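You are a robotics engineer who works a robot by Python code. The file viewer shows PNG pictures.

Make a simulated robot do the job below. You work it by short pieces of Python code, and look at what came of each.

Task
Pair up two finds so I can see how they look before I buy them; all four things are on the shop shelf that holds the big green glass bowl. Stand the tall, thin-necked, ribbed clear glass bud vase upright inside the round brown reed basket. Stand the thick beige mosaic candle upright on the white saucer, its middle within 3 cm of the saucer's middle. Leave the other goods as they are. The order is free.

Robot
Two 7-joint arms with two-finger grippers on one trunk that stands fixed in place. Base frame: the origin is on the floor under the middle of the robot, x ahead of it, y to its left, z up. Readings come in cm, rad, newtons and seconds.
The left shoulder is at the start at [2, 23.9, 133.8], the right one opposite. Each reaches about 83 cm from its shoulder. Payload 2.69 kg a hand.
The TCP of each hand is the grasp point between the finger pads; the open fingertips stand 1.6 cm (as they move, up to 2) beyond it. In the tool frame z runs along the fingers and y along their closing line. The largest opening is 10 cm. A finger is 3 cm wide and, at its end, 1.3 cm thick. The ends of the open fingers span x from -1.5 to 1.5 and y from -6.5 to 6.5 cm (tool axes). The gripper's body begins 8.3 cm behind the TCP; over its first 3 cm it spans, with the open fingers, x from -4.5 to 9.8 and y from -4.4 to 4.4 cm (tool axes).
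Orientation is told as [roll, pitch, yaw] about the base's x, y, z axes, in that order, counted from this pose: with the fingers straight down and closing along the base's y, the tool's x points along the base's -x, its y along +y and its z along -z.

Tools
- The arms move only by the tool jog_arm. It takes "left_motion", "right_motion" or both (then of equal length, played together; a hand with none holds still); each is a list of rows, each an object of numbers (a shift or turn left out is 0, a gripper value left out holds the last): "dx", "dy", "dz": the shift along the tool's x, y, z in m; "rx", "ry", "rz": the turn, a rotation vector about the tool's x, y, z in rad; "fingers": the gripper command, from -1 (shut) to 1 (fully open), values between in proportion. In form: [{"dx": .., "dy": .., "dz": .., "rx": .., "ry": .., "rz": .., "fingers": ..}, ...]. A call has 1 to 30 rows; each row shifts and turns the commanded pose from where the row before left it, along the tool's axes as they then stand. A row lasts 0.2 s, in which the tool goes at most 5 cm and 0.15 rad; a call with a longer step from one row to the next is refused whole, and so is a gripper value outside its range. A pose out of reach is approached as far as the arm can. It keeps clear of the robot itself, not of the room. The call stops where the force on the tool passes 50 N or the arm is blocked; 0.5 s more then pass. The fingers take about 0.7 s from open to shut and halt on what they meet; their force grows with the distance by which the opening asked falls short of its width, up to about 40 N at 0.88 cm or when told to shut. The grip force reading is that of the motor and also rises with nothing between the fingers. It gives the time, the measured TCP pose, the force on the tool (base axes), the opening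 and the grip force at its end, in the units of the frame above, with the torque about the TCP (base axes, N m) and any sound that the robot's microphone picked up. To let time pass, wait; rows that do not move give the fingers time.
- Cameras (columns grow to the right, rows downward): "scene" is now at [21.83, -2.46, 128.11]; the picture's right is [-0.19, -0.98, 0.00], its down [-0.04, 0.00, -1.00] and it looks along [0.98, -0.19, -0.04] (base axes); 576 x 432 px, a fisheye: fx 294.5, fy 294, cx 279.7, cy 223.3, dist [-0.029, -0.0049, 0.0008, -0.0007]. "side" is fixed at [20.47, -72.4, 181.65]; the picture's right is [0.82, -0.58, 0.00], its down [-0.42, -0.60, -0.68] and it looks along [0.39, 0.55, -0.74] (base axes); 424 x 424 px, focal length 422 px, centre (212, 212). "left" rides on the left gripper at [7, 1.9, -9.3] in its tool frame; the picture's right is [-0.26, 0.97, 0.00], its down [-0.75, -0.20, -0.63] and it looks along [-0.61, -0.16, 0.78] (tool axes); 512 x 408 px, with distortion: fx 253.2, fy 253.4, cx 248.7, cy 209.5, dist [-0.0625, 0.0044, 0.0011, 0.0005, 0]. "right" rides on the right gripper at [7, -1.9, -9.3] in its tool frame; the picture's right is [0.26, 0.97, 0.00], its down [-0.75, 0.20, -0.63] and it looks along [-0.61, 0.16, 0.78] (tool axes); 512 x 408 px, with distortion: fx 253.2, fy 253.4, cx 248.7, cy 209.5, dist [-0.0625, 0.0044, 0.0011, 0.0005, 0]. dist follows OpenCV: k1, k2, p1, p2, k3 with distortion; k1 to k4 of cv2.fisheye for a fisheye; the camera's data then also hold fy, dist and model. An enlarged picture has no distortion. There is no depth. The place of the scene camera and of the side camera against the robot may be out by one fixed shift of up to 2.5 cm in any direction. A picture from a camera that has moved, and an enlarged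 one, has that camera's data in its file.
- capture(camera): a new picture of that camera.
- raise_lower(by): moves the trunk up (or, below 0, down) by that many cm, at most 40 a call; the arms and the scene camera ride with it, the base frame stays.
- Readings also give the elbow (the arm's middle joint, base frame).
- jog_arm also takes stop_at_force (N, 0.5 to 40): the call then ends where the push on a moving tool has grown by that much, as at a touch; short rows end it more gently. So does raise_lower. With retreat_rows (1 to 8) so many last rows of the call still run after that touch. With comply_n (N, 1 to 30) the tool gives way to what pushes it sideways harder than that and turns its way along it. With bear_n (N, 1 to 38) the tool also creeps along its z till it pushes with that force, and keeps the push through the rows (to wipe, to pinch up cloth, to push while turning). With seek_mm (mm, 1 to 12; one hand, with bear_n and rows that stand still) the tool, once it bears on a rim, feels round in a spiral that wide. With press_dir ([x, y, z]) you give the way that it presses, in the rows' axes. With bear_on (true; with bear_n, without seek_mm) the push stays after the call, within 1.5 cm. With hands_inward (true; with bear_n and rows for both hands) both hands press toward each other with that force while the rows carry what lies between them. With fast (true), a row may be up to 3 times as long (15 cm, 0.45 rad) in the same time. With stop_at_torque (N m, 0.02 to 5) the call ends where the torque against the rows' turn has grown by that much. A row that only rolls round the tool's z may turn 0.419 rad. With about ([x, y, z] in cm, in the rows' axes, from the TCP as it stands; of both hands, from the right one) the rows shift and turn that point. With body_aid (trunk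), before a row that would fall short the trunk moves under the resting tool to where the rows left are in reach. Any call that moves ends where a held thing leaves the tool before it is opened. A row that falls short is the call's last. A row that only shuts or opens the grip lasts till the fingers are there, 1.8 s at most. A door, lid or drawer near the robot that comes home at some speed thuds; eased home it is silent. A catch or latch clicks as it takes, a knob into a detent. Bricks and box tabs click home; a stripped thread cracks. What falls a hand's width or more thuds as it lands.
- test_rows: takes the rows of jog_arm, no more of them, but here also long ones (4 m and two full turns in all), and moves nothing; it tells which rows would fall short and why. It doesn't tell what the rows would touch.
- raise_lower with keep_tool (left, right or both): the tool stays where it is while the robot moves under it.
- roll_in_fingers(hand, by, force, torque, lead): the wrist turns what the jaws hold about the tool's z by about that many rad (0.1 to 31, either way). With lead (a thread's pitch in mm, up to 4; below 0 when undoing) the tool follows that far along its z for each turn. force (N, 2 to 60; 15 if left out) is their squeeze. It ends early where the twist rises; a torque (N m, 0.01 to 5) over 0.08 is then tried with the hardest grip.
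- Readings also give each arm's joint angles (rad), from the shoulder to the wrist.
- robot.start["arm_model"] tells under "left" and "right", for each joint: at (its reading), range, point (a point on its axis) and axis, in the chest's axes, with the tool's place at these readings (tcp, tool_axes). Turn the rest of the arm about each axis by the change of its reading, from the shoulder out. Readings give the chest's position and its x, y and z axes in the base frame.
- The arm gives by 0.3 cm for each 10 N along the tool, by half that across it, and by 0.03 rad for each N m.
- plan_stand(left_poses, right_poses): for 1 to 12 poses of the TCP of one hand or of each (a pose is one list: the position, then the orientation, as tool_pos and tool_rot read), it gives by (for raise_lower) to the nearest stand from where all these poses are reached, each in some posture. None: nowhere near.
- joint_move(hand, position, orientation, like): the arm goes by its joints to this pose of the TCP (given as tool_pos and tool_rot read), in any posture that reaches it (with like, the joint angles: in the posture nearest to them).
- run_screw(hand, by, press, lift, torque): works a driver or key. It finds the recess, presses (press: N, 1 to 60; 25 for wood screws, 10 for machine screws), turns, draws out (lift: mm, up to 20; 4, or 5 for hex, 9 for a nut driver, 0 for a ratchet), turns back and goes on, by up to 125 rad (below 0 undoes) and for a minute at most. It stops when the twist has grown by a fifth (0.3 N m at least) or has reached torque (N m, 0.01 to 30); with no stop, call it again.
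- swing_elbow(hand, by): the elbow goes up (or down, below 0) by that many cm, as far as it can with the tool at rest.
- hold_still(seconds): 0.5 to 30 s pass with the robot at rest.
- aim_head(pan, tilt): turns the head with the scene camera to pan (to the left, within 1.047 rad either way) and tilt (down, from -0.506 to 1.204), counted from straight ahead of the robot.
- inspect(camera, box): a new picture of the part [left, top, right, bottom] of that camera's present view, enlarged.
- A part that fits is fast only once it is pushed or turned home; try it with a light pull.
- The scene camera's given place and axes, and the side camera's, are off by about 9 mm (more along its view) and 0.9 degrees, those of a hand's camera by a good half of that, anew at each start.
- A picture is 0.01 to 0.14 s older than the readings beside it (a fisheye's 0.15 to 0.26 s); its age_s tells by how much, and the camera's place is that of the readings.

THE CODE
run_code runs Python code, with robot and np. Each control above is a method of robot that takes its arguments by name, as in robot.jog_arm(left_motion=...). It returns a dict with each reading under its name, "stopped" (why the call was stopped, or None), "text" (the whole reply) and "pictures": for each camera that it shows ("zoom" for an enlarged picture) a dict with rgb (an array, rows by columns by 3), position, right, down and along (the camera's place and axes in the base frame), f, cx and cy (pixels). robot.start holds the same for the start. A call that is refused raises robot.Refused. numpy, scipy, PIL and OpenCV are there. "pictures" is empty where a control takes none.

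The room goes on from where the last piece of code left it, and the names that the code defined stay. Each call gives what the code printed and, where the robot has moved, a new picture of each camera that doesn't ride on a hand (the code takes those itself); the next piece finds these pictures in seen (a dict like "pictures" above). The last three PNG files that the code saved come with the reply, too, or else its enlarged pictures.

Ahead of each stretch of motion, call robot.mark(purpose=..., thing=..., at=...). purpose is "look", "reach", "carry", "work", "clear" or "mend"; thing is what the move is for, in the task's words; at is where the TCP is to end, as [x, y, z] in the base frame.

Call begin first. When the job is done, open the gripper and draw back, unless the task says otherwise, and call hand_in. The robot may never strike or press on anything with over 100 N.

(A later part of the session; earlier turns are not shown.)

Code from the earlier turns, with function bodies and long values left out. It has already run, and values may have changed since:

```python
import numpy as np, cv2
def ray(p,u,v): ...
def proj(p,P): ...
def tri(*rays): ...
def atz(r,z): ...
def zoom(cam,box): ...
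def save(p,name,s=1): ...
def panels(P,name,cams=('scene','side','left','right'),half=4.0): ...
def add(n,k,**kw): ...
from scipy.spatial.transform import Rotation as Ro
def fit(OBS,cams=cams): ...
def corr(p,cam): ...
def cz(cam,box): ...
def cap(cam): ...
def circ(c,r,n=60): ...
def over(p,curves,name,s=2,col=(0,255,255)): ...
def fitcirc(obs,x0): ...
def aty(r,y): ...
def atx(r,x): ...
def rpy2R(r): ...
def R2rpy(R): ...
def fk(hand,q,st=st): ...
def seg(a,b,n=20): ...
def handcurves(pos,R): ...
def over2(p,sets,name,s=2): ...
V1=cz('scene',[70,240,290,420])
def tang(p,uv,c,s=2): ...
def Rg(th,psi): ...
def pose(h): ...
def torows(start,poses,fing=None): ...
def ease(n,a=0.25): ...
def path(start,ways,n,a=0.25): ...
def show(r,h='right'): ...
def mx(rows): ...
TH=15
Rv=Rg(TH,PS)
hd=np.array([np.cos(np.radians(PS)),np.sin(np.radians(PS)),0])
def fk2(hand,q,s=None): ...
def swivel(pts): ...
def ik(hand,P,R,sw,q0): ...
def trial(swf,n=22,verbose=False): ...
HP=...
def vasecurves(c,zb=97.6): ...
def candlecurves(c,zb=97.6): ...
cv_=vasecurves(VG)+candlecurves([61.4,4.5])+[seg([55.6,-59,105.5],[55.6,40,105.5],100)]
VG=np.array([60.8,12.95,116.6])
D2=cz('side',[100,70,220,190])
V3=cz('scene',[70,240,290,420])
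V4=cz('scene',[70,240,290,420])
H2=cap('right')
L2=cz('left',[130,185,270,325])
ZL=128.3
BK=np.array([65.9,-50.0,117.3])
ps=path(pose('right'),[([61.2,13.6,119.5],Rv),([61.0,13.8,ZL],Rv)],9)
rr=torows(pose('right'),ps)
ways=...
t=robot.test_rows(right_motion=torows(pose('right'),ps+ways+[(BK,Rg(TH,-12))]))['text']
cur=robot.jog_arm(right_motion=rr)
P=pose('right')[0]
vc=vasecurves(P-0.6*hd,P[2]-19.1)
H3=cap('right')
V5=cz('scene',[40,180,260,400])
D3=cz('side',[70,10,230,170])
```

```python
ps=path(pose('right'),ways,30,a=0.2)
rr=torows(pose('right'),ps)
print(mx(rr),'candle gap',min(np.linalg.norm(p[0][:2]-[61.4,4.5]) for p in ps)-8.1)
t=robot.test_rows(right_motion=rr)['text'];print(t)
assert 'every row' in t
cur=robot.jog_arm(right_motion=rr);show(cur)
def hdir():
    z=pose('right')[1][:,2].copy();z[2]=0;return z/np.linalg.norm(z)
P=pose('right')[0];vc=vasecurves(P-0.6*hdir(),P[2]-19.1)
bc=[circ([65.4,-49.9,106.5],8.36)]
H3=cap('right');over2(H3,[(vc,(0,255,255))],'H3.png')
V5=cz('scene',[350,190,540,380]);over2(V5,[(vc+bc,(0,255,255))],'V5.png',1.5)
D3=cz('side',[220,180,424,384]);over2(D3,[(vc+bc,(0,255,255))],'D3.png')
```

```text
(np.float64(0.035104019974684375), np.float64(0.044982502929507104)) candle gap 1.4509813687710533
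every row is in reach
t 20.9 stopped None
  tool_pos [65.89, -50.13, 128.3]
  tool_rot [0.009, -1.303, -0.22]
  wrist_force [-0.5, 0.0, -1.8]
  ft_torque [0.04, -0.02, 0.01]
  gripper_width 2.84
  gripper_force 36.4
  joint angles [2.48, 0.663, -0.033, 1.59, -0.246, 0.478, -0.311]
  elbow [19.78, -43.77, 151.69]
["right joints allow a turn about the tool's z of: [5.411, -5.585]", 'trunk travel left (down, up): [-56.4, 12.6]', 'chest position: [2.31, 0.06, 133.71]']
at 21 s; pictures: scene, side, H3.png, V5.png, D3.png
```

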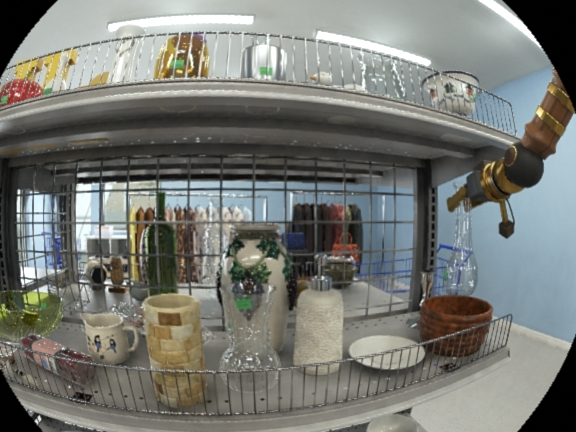

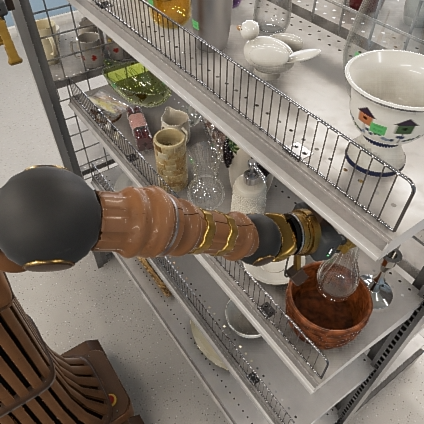

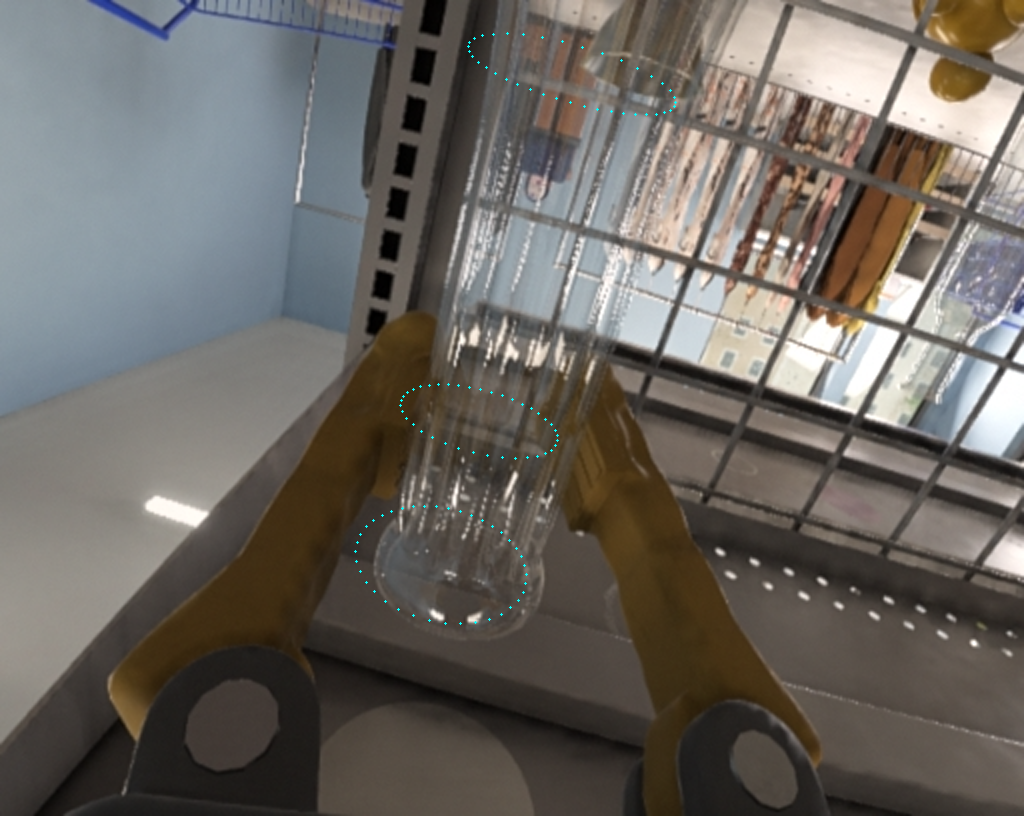

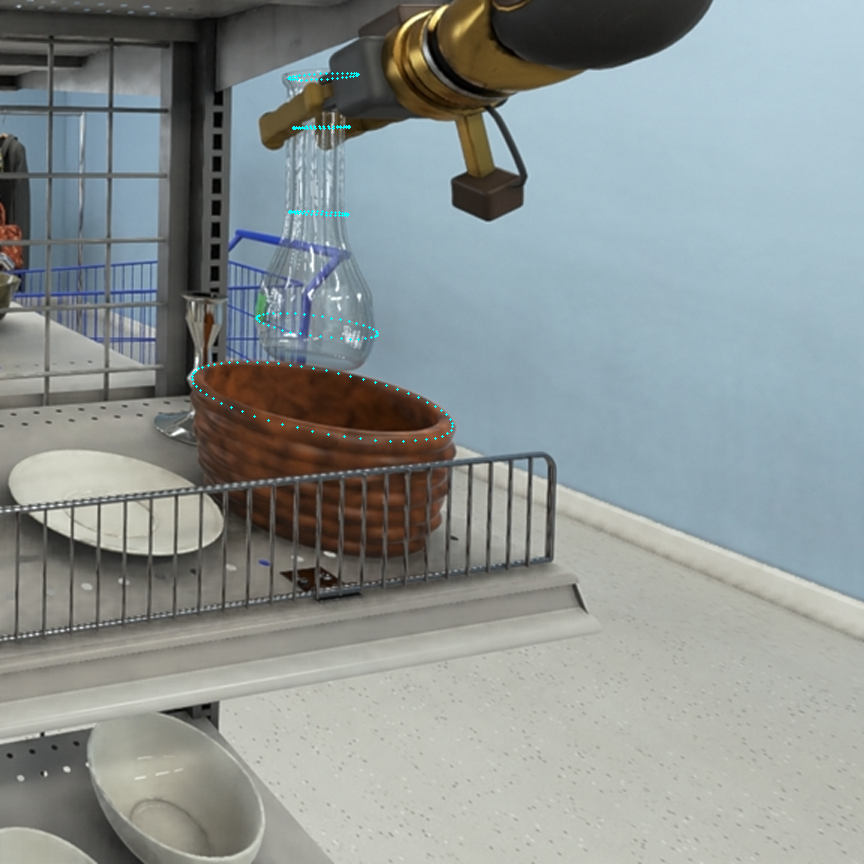

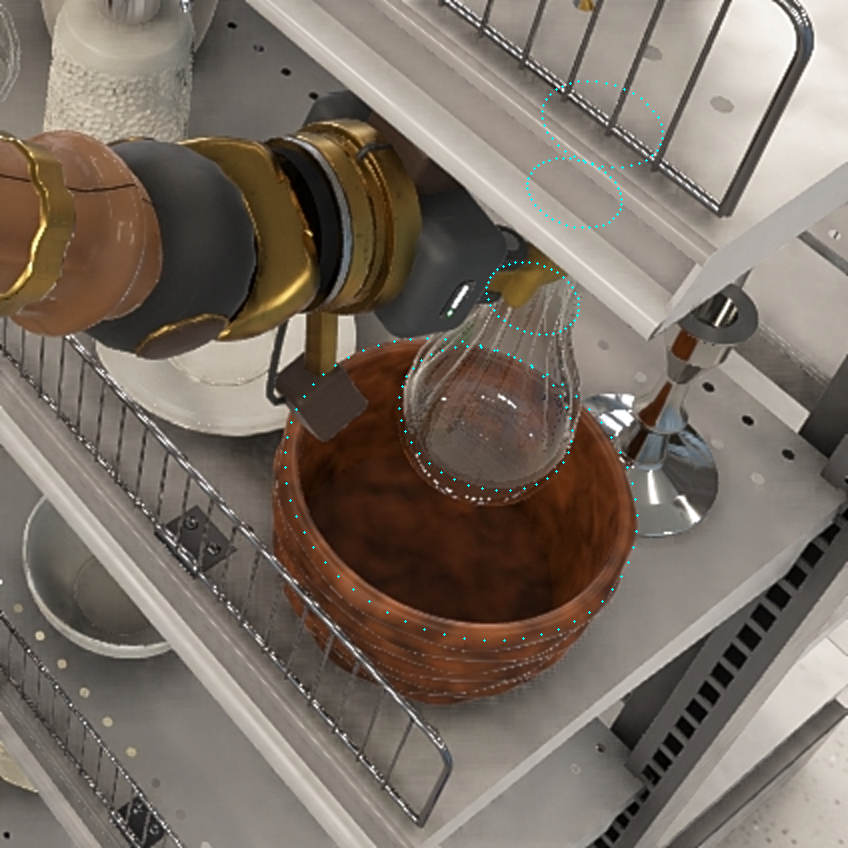

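```python
Rb=Ro.from_rotvec(hdir()*0.012).as_matrix()@Rg(TH,-12)
ps=path(pose('right'),[([BK[0],BK[1],119.6],Rb)],7)
cur=robot.jog_arm(right_motion=torows(pose('right'),ps));show(cur)
if cur['stopped'] is None:
    P,R=pose('right')
    ps=[(P+[0,0,-0.2*(i+1)],R) for i in range(17)]
    cur=robot.jog_arm(right_motion=torows(pose('right'),ps),stop_at_force=3.5);show(cur)
P=pose('right')[0];vc=vasecurves(P-0.6*hdir(),P[2]-19.1)
H3=cap('right');over2(H3,[(vc,(0,255,255))],'H3.png')
V5=cz('scene',[350,190,540,380]);over2(V5,[(vc+bc,(0,255,255))],'V5.png',1.5)
D3=cz('side',[220,180,424,384]);over2(D3,[(vc+bc,(0,255,255))],'D3.png')
```

```text
t 22.9 stopped None
  tool_pos [65.9, -50.08, 119.71]
  tool_rot [0.036, -1.31, -0.244]
  wrist_force [0.5, -0.4, -3.0]
  ft_torque [-0.04, 0.02, 0.0]
  gripper_width 2.84
  gripper_force 36.1
  joint angles [2.241, 0.744, 0.091, 1.552, -0.323, 0.625, -0.318]
  elbow [22.64, -45.44, 146.73]
["right joints allow a turn about the tool's z of: [5.236, -5.585]", 'trunk travel left (down, up): [-56.4, 12.6]', 'chest position: [2.32, 0.06, 133.73]']
t 26.4 stopped stopped in row 15 (right hand): the force on the tool changed by as much as was asked; the commanded pose now lies on the row's line, as far along as the tool got
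  tool_pos [66.18, -49.91, 117.3]
  tool_rot [0.024, -1.31, -0.232]
  wrist_force [0.3, -1.1, -0.5]
  ft_torque [-0.12, -0.09, 0.06]
  gripper_width 2.84
  gripper_force 36.0
  joint angles [2.164, 0.745, 0.119, 1.527, -0.344, 0.665, -0.3]
  elbow [23.65, -45.5, 144.48]
["right joints allow a turn about the tool's z of: [5.236, -5.585]", 'trunk travel left (down, up): [-56.5, 12.5]', 'chest position: [2.27, 0.08, 133.74]', "stopped in row 15 (right hand): the force on the tool changed by as much as was asked; the commanded pose now lies on the row's line, as far along as the tool got"]
at 26 s; pictures: scene, side, H3.png, V5.png, D3.png
```

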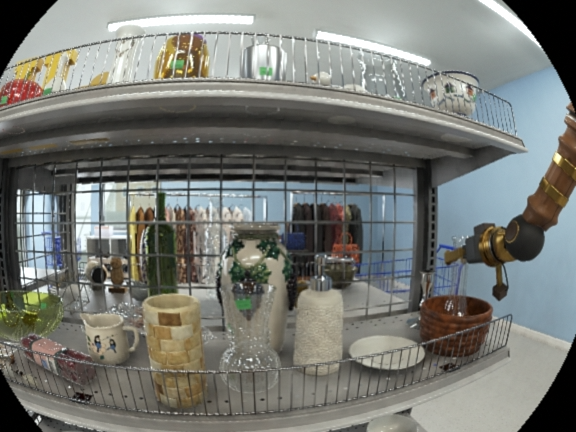

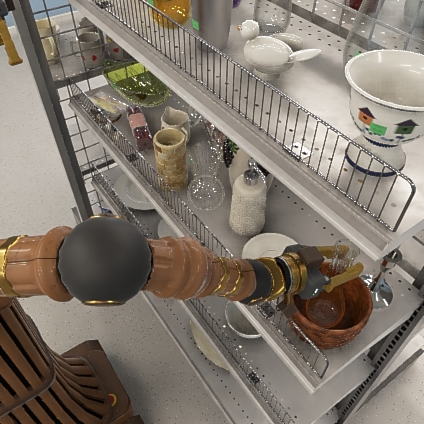

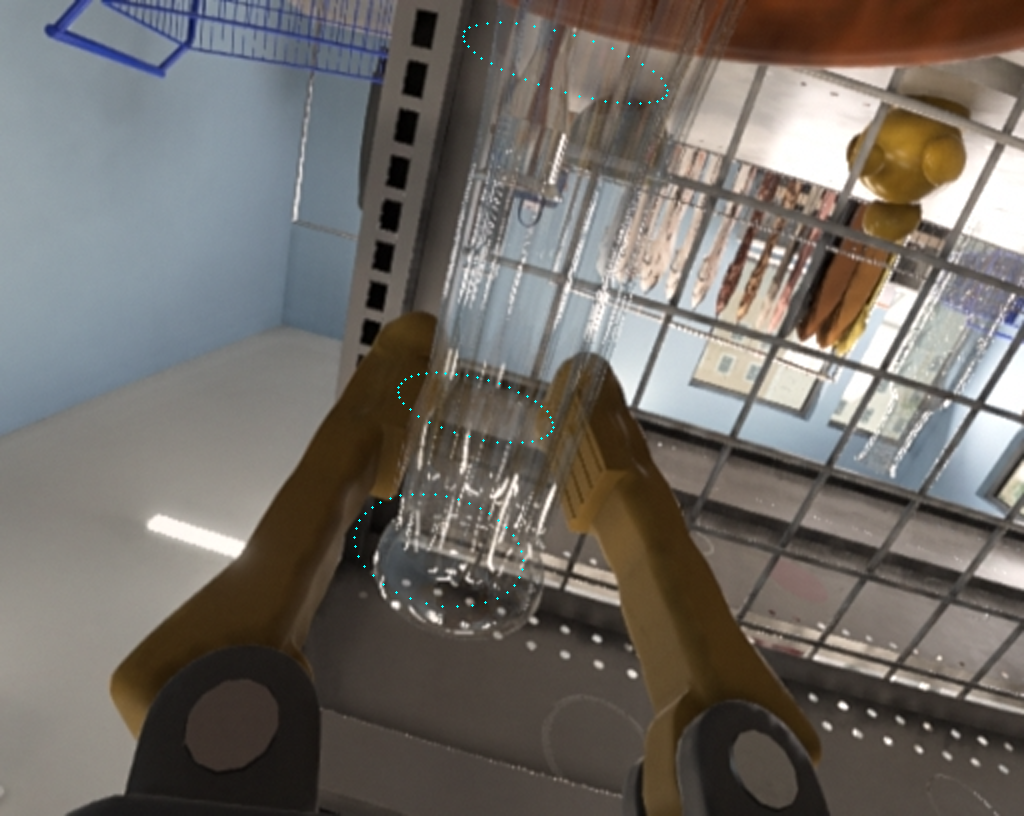

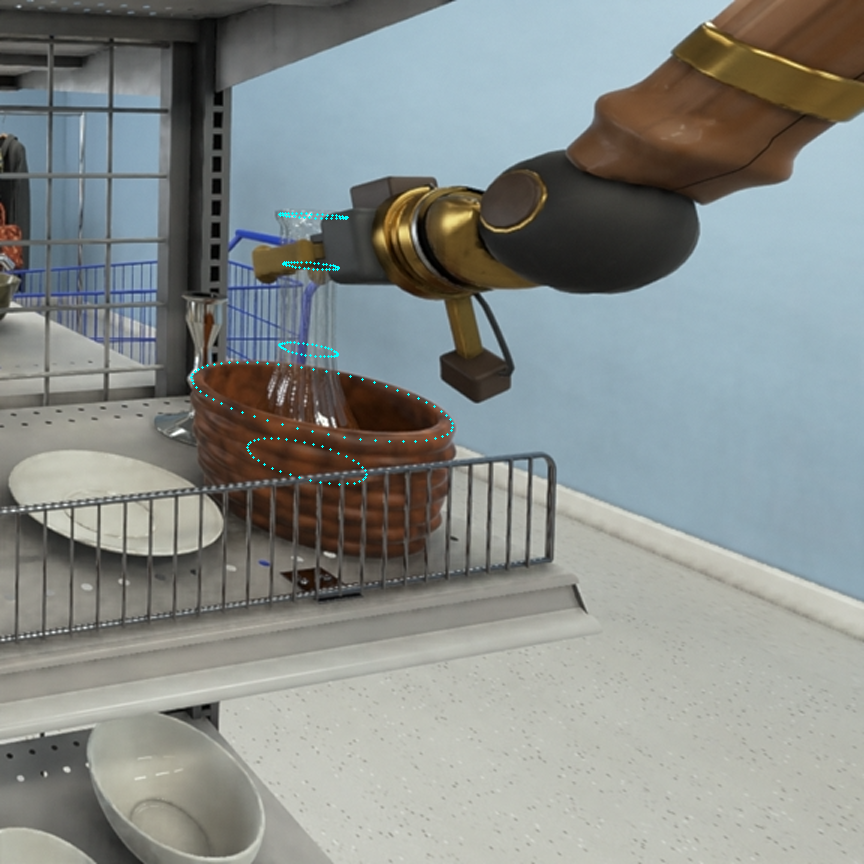

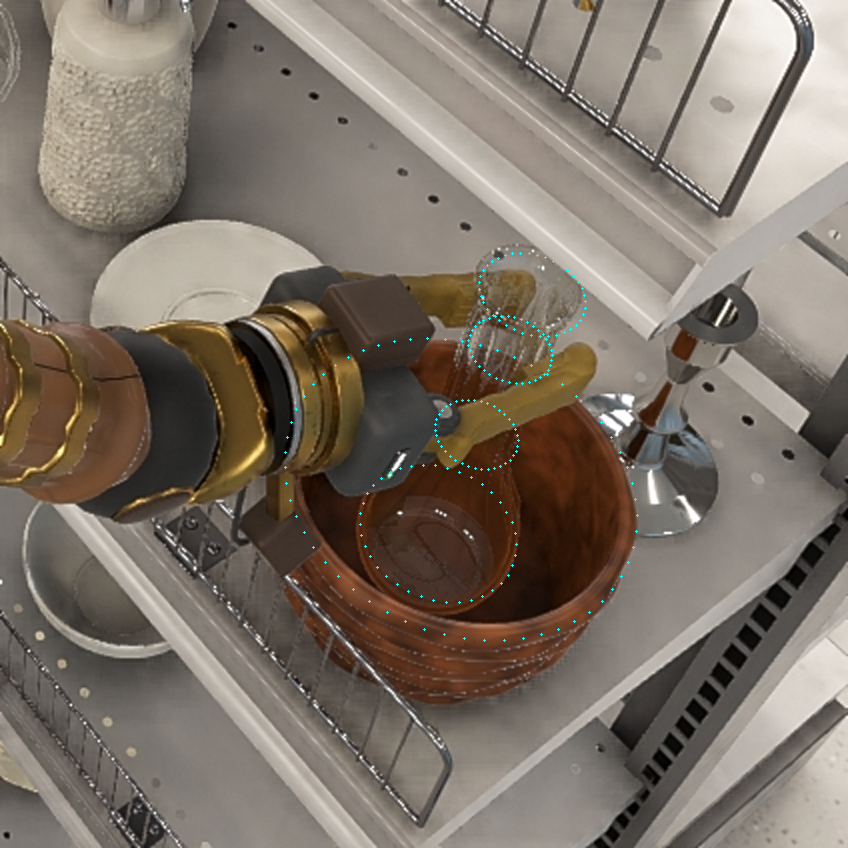

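```python
P,R=pose('right');back=P-8.5*hdir()+[0,0,0.6]
ps=[(P,R)]*4+path((P,R),[(back,R)],6)
rr=torows((P,R),ps,[-0.35,0.0,0.5,1]+[1]*6)
CG0=np.array([61.4,4.5,110.8]);Rc=Rg(30,17);hc=np.array([np.cos(np.radians(17)),np.sin(np.radians(17)),0])
prec=CG0-9*hc+[0,0,1.0]
wc=[([54.5,-38,116.8],Rg(19,-5)),(prec,Rc)]
ZC=121.5
SC=np.array([66.3,-32.85,111.4])
later=[(CG0-0.4*hc,Rc),([61,5.4,ZC],Rc),([55.5,3,ZC],Rg(30,17)),([53,-6,ZC],Rg(30,12)),([55,-20,ZC],Rg(30,4)),([60,-31,ZC],Rg(30,-3)),([65.9,-32.85,116],Rg(30,-5)),(SC,Rg(30,-5))]
t=robot.test_rows(right_motion=torows((P,R),ps+wc+later))['text'];print(t)
assert 'every row' in robot.test_rows(right_motion=rr)['text']
robot.mark(purpose='clear',thing='ribbed clear glass bud vase',at=[float(v) for v in back])
cur=robot.jog_arm(right_motion=rr);show(cur)
H3=cap('right');over2(H3,[(vc,(0,255,255))],'H3.png')
V5=cz('scene',[350,190,540,380]);over2(V5,[(vc+bc,(0,255,255))],'V5.png',1.5)
cc=candlecurves(CG0)
V6=cz('scene',[110,260,290,430]);over2(V6,[(cc,(0,255,255))],'V6.png',1.5)
```

```text
every row is in reach
t 30.4 stopped None
  tool_pos [57.66, -48.13, 117.96]
  tool_rot [0.041, -1.313, -0.247]
  wrist_force [-0.2, 0.2, 0.0]
  ft_torque [-0.01, 0.01, 0.01]
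  gripper_width 10.01
  gripper_force 0.2
  joint angles [2.407, 0.838, -0.065, 1.902, -0.361, 0.855, -0.396]
  elbow [18.42, -48.3, 147.65]
["right joints allow a turn about the tool's z of: [4.363, -4.363]", 'trunk travel left (down, up): [-56.5, 12.5]', 'chest position: [2.28, 0.08, 133.74]']
at 30 s; pictures: scene, side, H3.png, V5.png, V6.png
```

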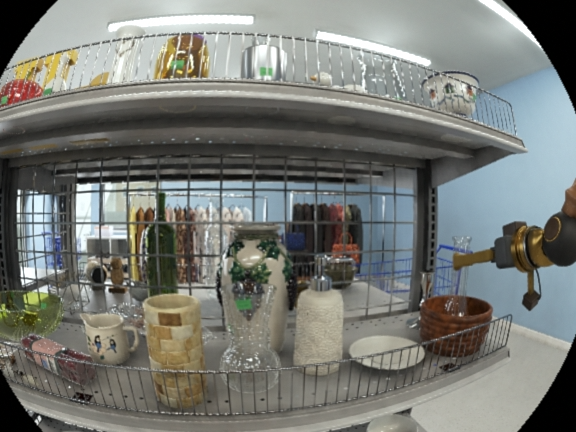

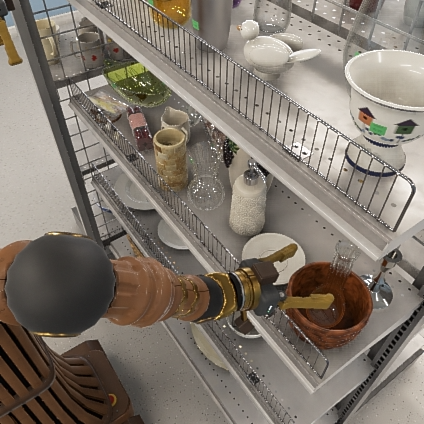

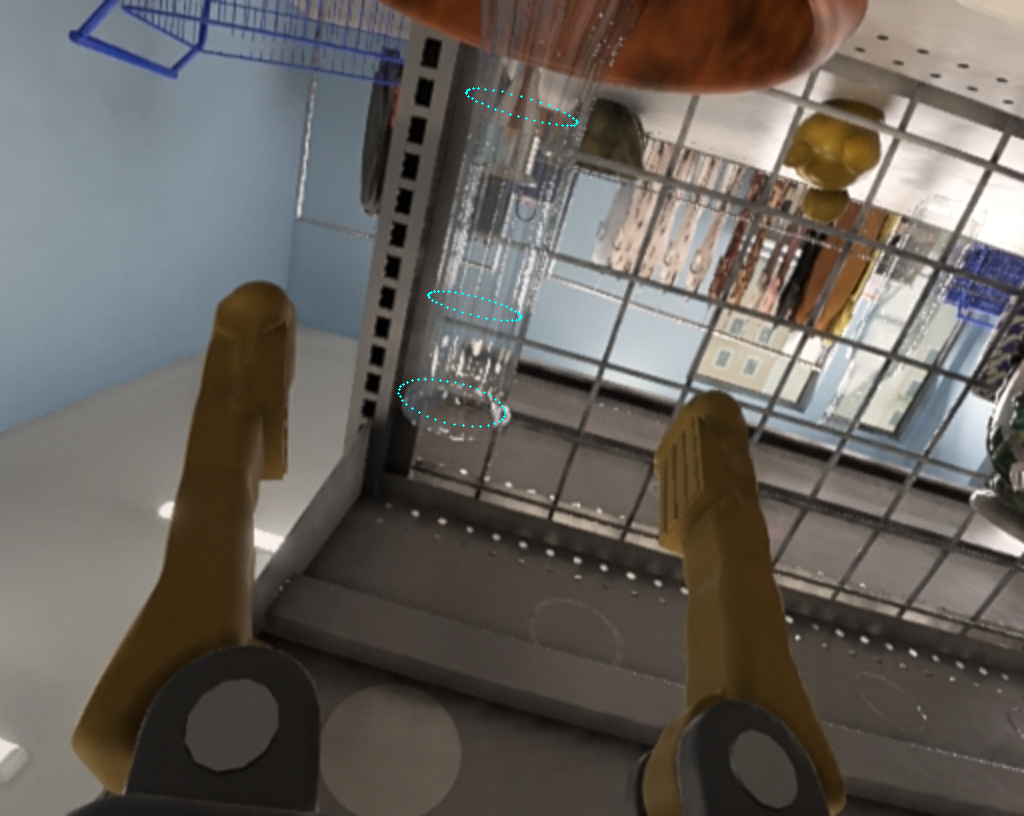

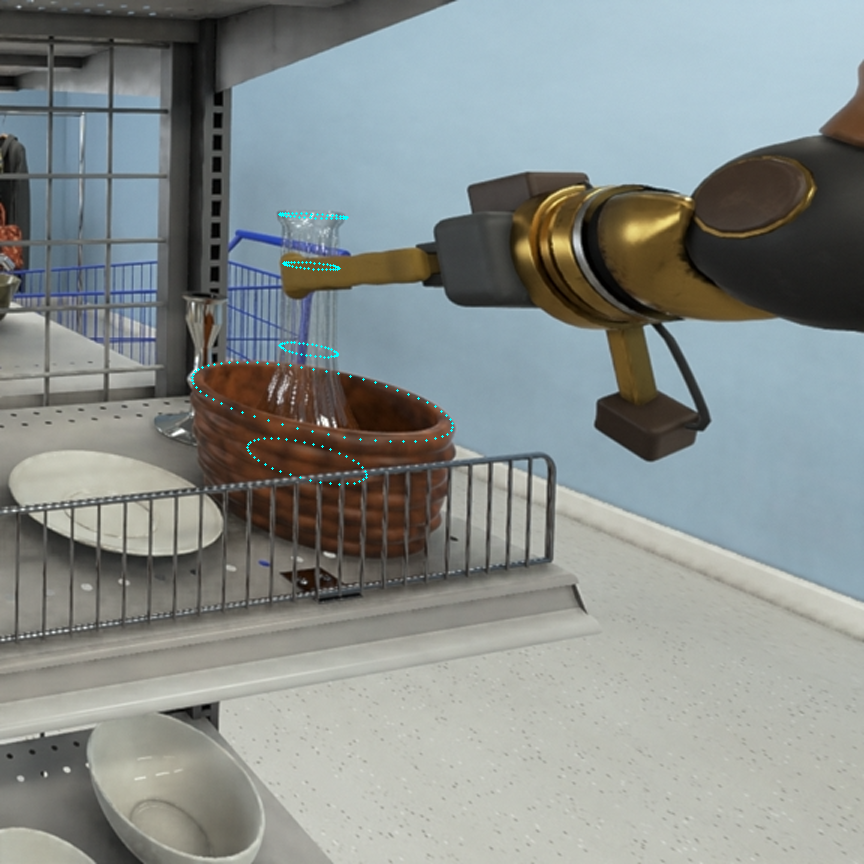

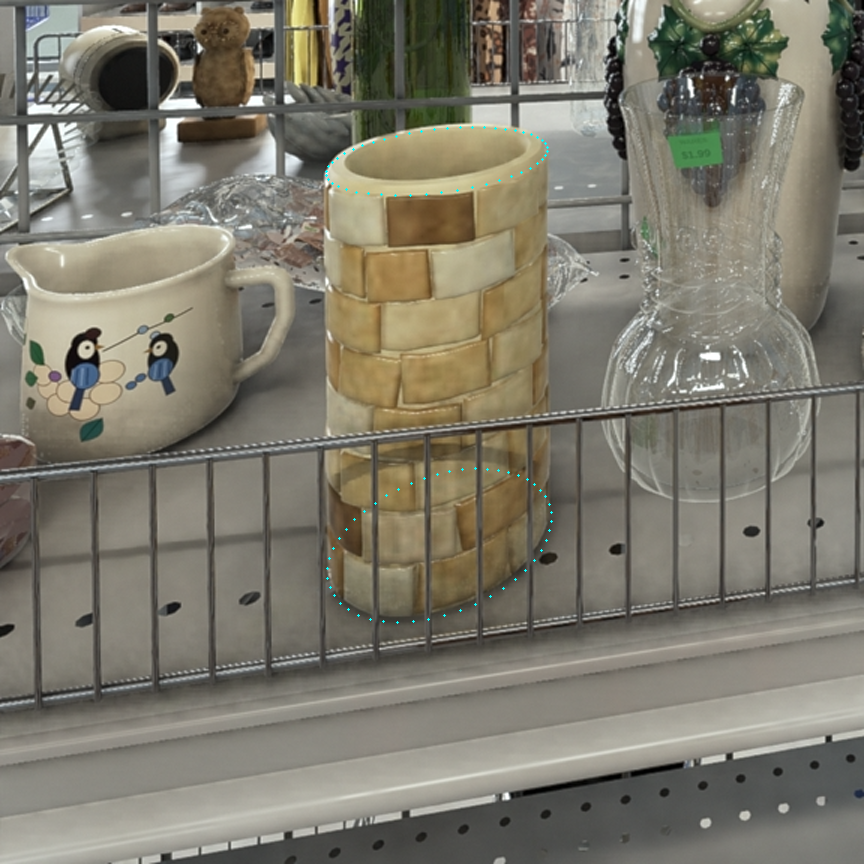

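```python
ps=path(pose('right'),wc,18)
rr=torows(pose('right'),ps);print(mx(rr))
for P,R in ps[1::2]:
    w=P+HP@R.T;i=np.argmax(w[:,0]);j=np.argmin(w[:,2]);print(P,'front',w[i],'low',w[j])
t=robot.test_rows(right_motion=rr)['text'];print(t)
assert 'every row' in t
robot.mark(purpose='reach',thing='beige mosaic candle',at=[float(v) for v in CG0-0.4*hc])
cur=robot.jog_arm(right_motion=rr);show(cur);print(prec,R2rpy(Rc))
wcv=[circ([64.8,-6.64,114.4],4.2),circ([61.4,4.5,110.8],4.17),seg([55.6,-59,105.5],[55.6,40,105.5],200)]
H4=cap('right');over2(H4,[(cc+wcv,(0,255,255))],'H4.png')
D4=cz('side',[90,80,240,230]);over2(D4,[(cc+wcv,(0,255,255)),(handcurves(*pose('right')),(255,0,0))],'D4.png')
L4=cz('left',[20,180,180,320]);over2(L4,[(cc+wcv,(0,255,255)),(handcurves(*pose('right')),(255,0,0))],'L4.png')
```

```text
(np.float64(0.038178741969596044), np.float64(0.04985728622456202))
[ 57.06 -46.56 117.78] front [ 60.47 -40.6  118.78] low [ 45.82 -48.84 110.51]
[ 55.31 -41.83 117.25] front [ 58.41 -35.69 118.13] low [ 43.97 -44.74 110.37]
[ 54.21 -34.61 116.4 ] front [ 56.85 -28.24 117.14] low [ 43.32 -29.63 110.  ]
[ 53.68 -27.3  115.51] front [ 56.12 -33.75 116.24] low [ 42.24 -23.15 109.51]
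[ 53.28 -19.93 114.61] front [ 56.2  -26.19 115.26] low [ 41.36 -16.63 109.  ]
[ 53.   -12.47 113.67] front [ 56.38 -18.5  114.23] low [ 40.68 -10.06 108.49]
[ 52.84  -4.93 112.7 ] front [ 56.66 -10.7  113.15] low [ 40.21  -3.43 107.96]
[ 52.8    0.16 112.03] front [ 56.9   -5.42 112.4 ] low [ 40.     1.04 107.59]
[ 52.79   1.87 111.8 ] front [ 56.98  -3.65 112.15] low [ 42.52  -5.87 107.46]
every row is in reach
t 34.8 stopped None
  tool_pos [52.97, 1.5, 111.86]
  tool_rot [-0.003, -1.047, 0.296]
  wrist_force [0.4, 0.6, 0.7]
  ft_torque [-0.04, -0.01, -0.01]
  gripper_width 10.01
  gripper_force 0.0
  joint angles [2.107, -0.091, 0.618, 1.967, 0.398, 0.983, -0.611]
  elbow [30.83, -19.21, 148.17]
["right joints allow a turn about the tool's z of: [5.76, -0.524]", 'trunk travel left (down, up): [-56.5, 12.5]', 'chest position: [2.28, 0.09, 133.67]']
[ 52.79   1.87 111.8 ] [ 0.   -1.05  0.3 ]
at 35 s; pictures: scene, side, H4.png, D4.png, L4.png
```

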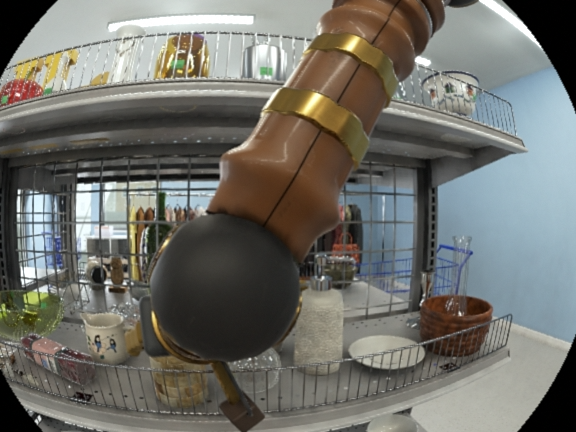

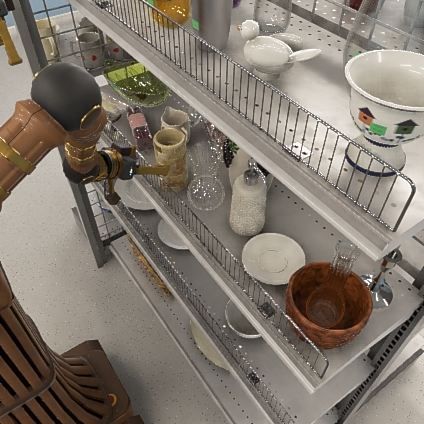

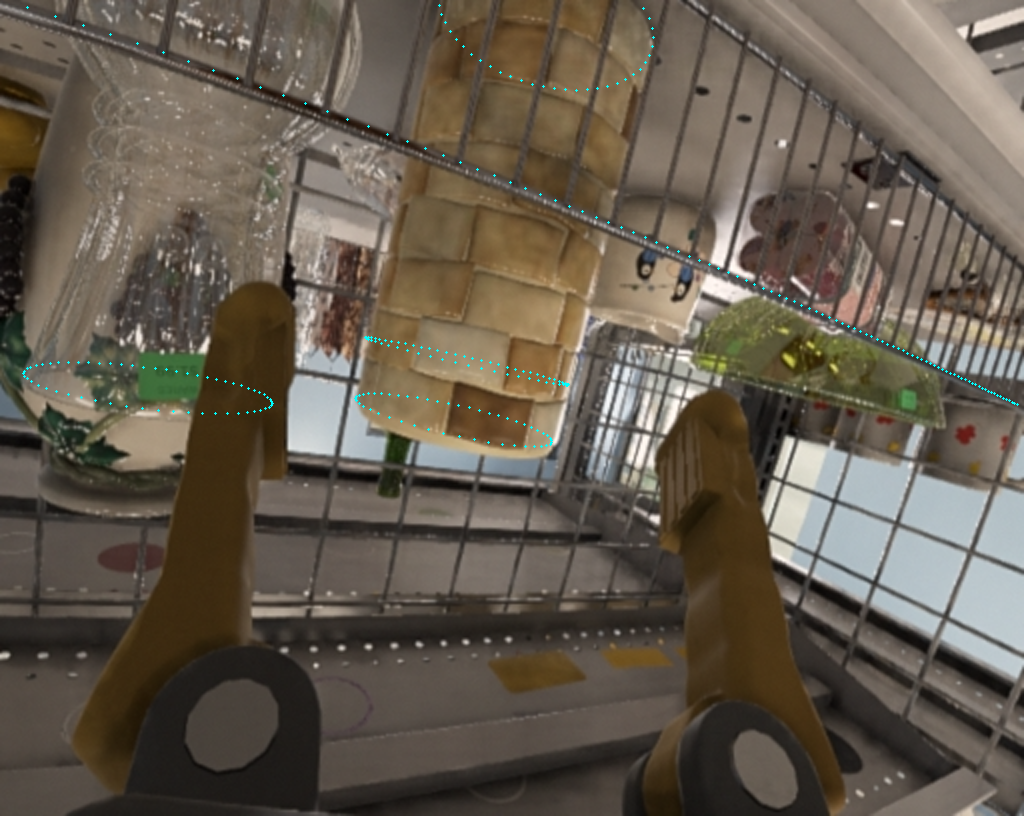

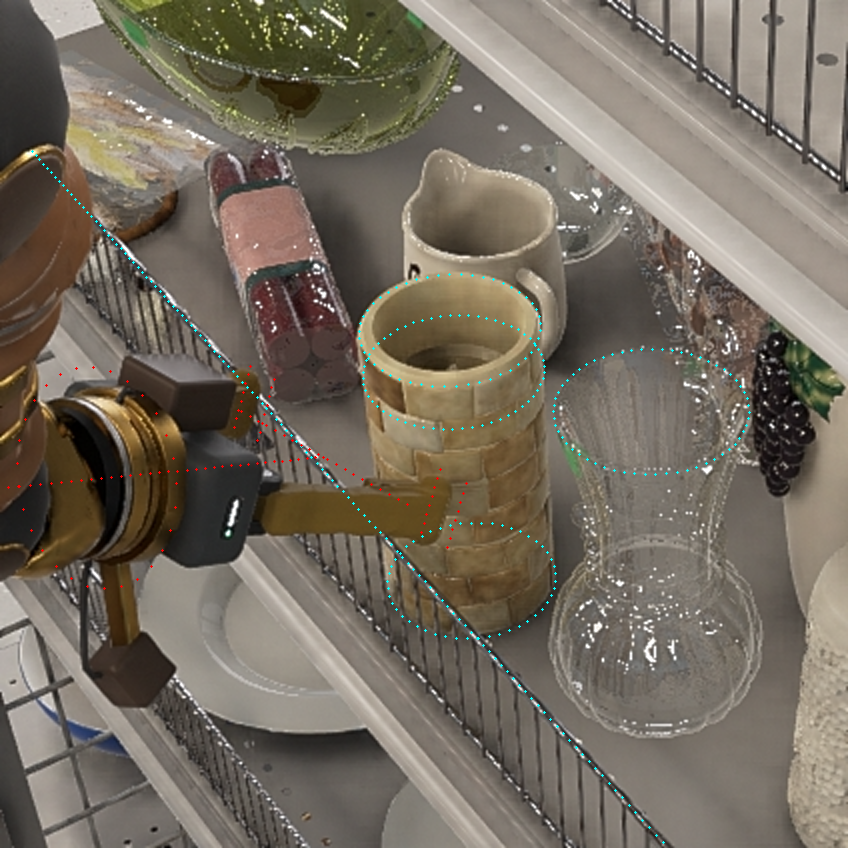

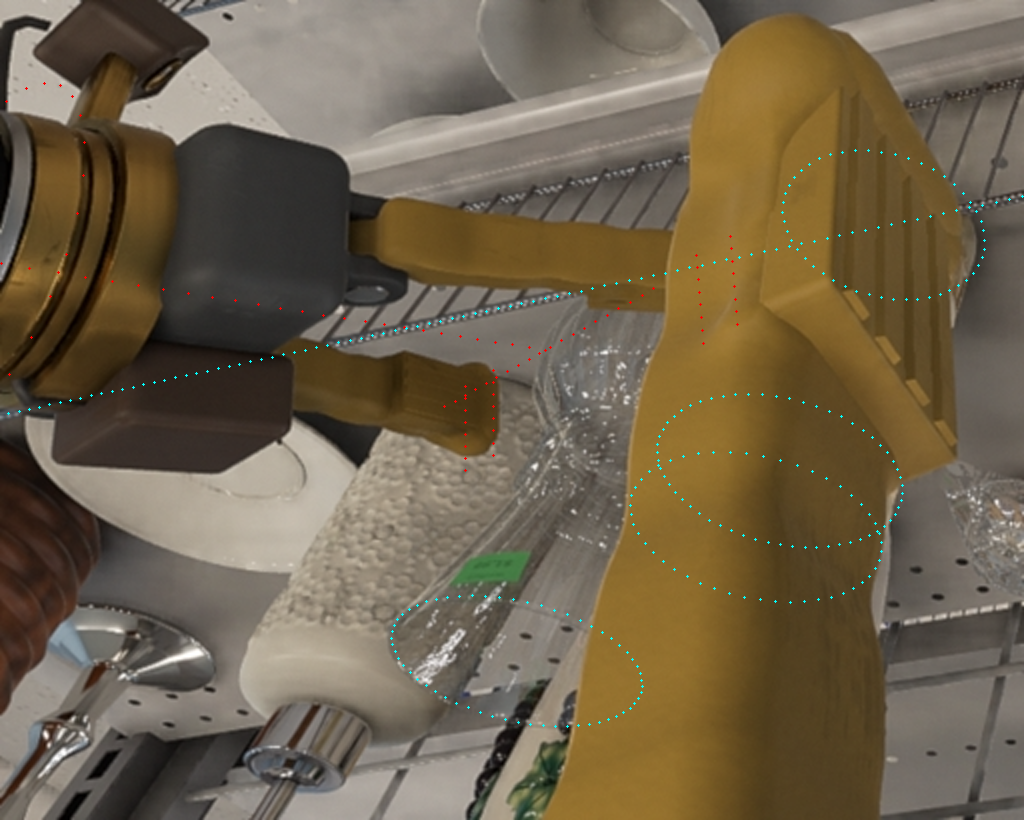

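```python
P,R=pose('right')
def tl(p,uv):
    o,d=ray(p,(uv[0]+.5)/2-.5,(uv[1]+.5)/2-.5);return R.T@(o-P),R.T@d
pp=np.array([atx(tl(H4,uv),x) for uv,x in(((287,403),1.1),((286,478),-1.1),((703,490),1.1),((661,545),-1.1))]);print(pp)
off=float(np.clip(pp[:,1].mean(),-0.3,0.3));print('finger mid y',pp[:,1].mean())
print([tang(H4,u,CG0) for u in((368,340),(571,385))])
CG=CG0-0.2*hc-Rc[:,1]*off*0.7+[0,0,0.1]
ps=path(pose('right'),[(CG-5*hc+[0,0,0.2],Rc),(CG,Rc)],8)
rr=torows(pose('right'),ps)
t=robot.test_rows(right_motion=rr)['text'];print(t,CG)
assert 'every row' in t
cur=robot.jog_arm(right_motion=rr);show(cur)
H5a=cap('right')
if cur['stopped'] is None and np.linalg.norm(pose('right')[0]-CG)<0.55:
    cur=robot.jog_arm(right_motion=[{'fingers':0.8},{'fingers':0.65},{'fingers':0.5},{},{}]);show(cur)
H5=cap('right');save(np.hstack([H5a['rgb'],H5['rgb']]),'H5.png',1.5)
D4=cz('side',[90,80,240,230]);over2(D4,[(cc+wcv,(0,255,255))],'D4.png')
```

```text
[[ 1.1  -3.66 -1.98]
 [-1.1  -3.71 -1.83]
 [ 1.1   4.88 -2.07]
 [-1.1   5.08 -1.84]]
finger mid y 0.6450939336332486
[(4.05, 110.9), (-4.3, 110.8)]
every row is in reach [ 61.27   4.24 110.9 ]
t 36.9 stopped None
  tool_pos [61.26, 4.5, 110.74]
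  tool_rot [-0.004, -1.048, 0.302]
  wrist_force [-0.6, -0.8, 0.6]
  ft_torque [0.0, 0.01, 0.0]
  gripper_width 10.01
  gripper_force 0.1
  joint angles [2.004, -0.169, 0.564, 1.58, 0.45, 0.724, -0.703]
  elbow [31.53, -16.89, 144.62]
["right joints allow a turn about the tool's z of: [5.76, -0.349]", 'trunk travel left (down, up): [-56.5, 12.5]', 'chest position: [2.29, 0.07, 133.67]']
t 38.5 stopped None
  tool_pos [61.27, 4.5, 110.81]
  tool_rot [0.001, -1.047, 0.296]
  wrist_force [-0.1, -1.1, 0.2]
  ft_torque [-0.04, -0.03, -0.06]
  gripper_width 8.87
  gripper_force 39.4
  joint angles [2.002, -0.169, 0.564, 1.58, 0.452, 0.726, -0.702]
  elbow [31.7, -16.98, 144.85]
["right joints allow a turn about the tool's z of: [5.76, -0.349]", 'trunk travel left (down, up): [-56.5, 12.5]', 'chest position: [2.3, 0.08, 133.67]']
at 39 s; pictures: scene, side, H5.png, D4.png
```

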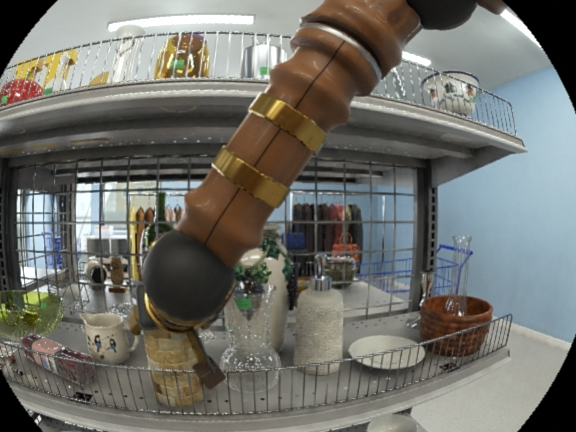

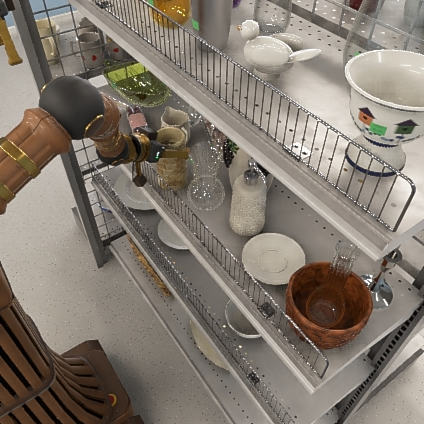

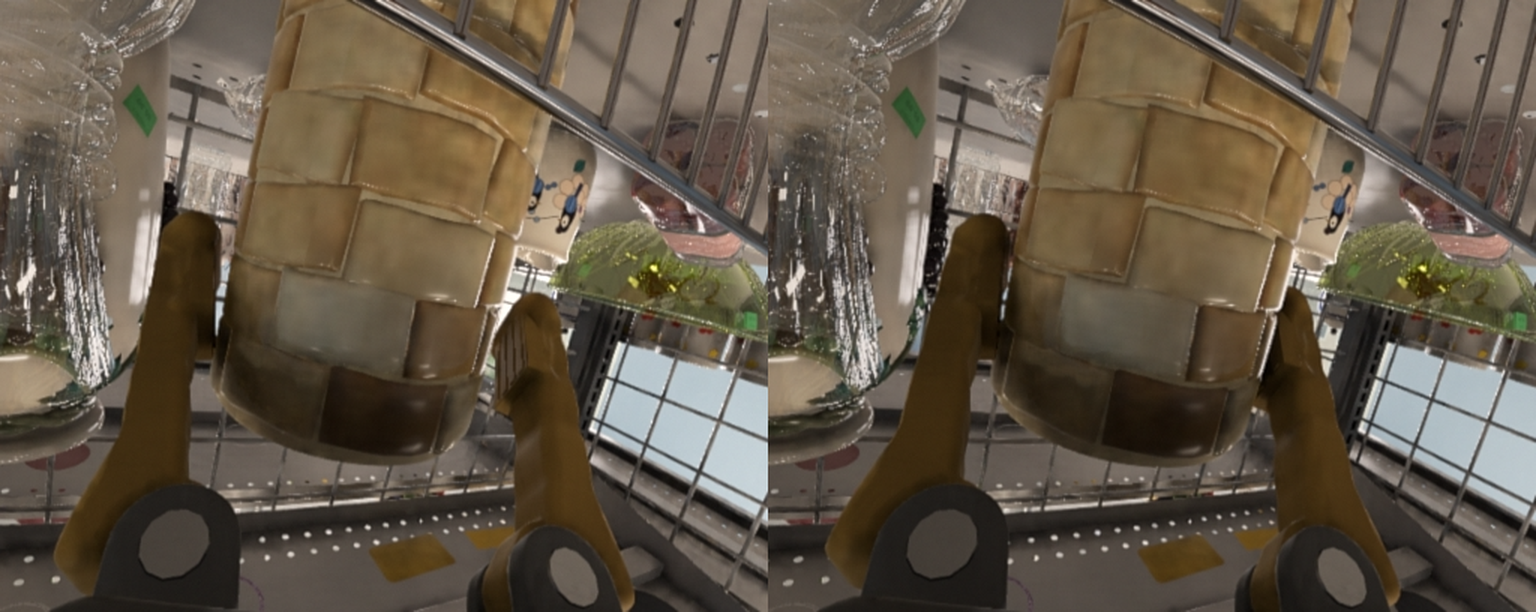

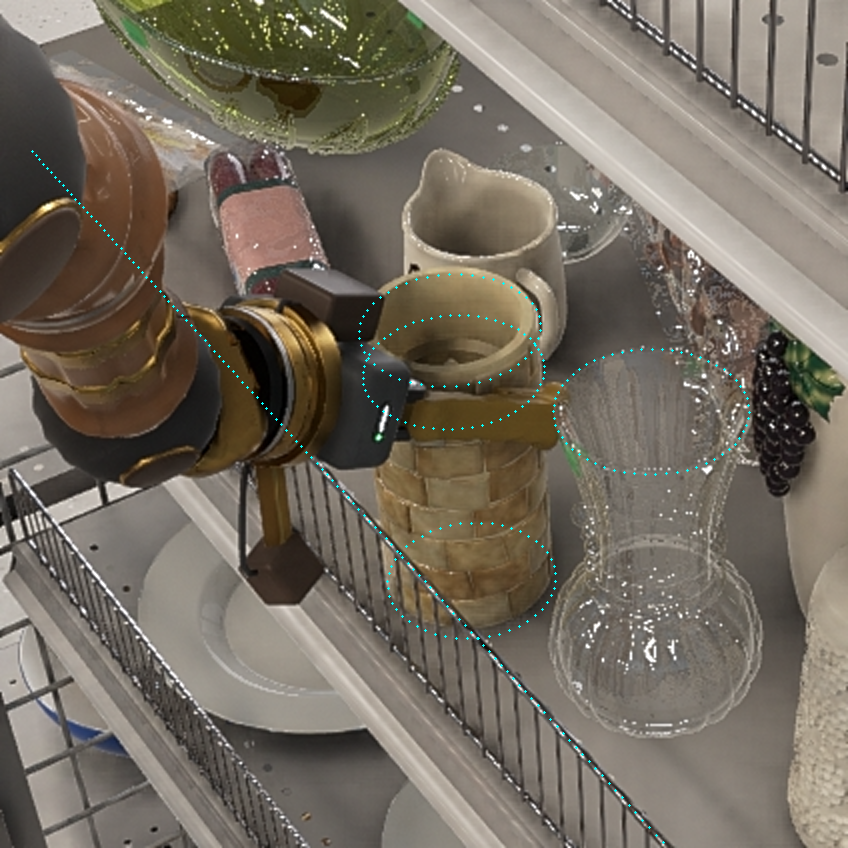

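```python
Pg,Rgp=pose('right')
ZC=121.7
ps=path(pose('right'),[([61.2,5.0,113.5],Rc),([60.9,5.3,ZC],Rc)],10)
rr=torows(pose('right'),ps)
t=robot.test_rows(right_motion=rr)['text'];print(t)
assert 'every row' in t
robot.mark(purpose='carry',thing='beige mosaic candle',at=[66.1,-33.2,111.4])
cur=robot.jog_arm(right_motion=rr);show(cur)
def held(curves):
    P,R=pose('right');return [P+((c-Pg)@Rgp)@R.T for c in curves]
cc0=candlecurves([61.3,4.95])
H6=cap('right');save(np.hstack([H5['rgb'],H6['rgb']]),'H6.png',1.5)
D4=cz('side',[90,50,240,200]);over2(D4,[(held(cc0),(0,255,255))],'D4.png')
V6=cz('scene',[90,210,290,410]);over2(V6,[(held(cc0),(0,255,255))],'V6.png',1.5)
```

```text
every row is in reach
t 40.9 stopped None
  tool_pos [61.04, 5.36, 121.59]
  tool_rot [0.002, -1.044, 0.296]
  wrist_force [1.2, -0.4, -4.5]
  ft_torque [0.0, 0.05, 0.01]
  gripper_width 8.87
  gripper_force 39.8
  joint angles [2.295, -0.178, 0.597, 1.653, 0.707, 0.574, -0.813]
  elbow [27.32, -16.68, 152.77]
["right joints allow a turn about the tool's z of: [5.76, -0.349]", 'trunk travel left (down, up): [-56.5, 12.5]', 'chest position: [2.33, 0.09, 133.75]']
at 41 s; pictures: scene, side, H6.png, D4.png, V6.png
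```

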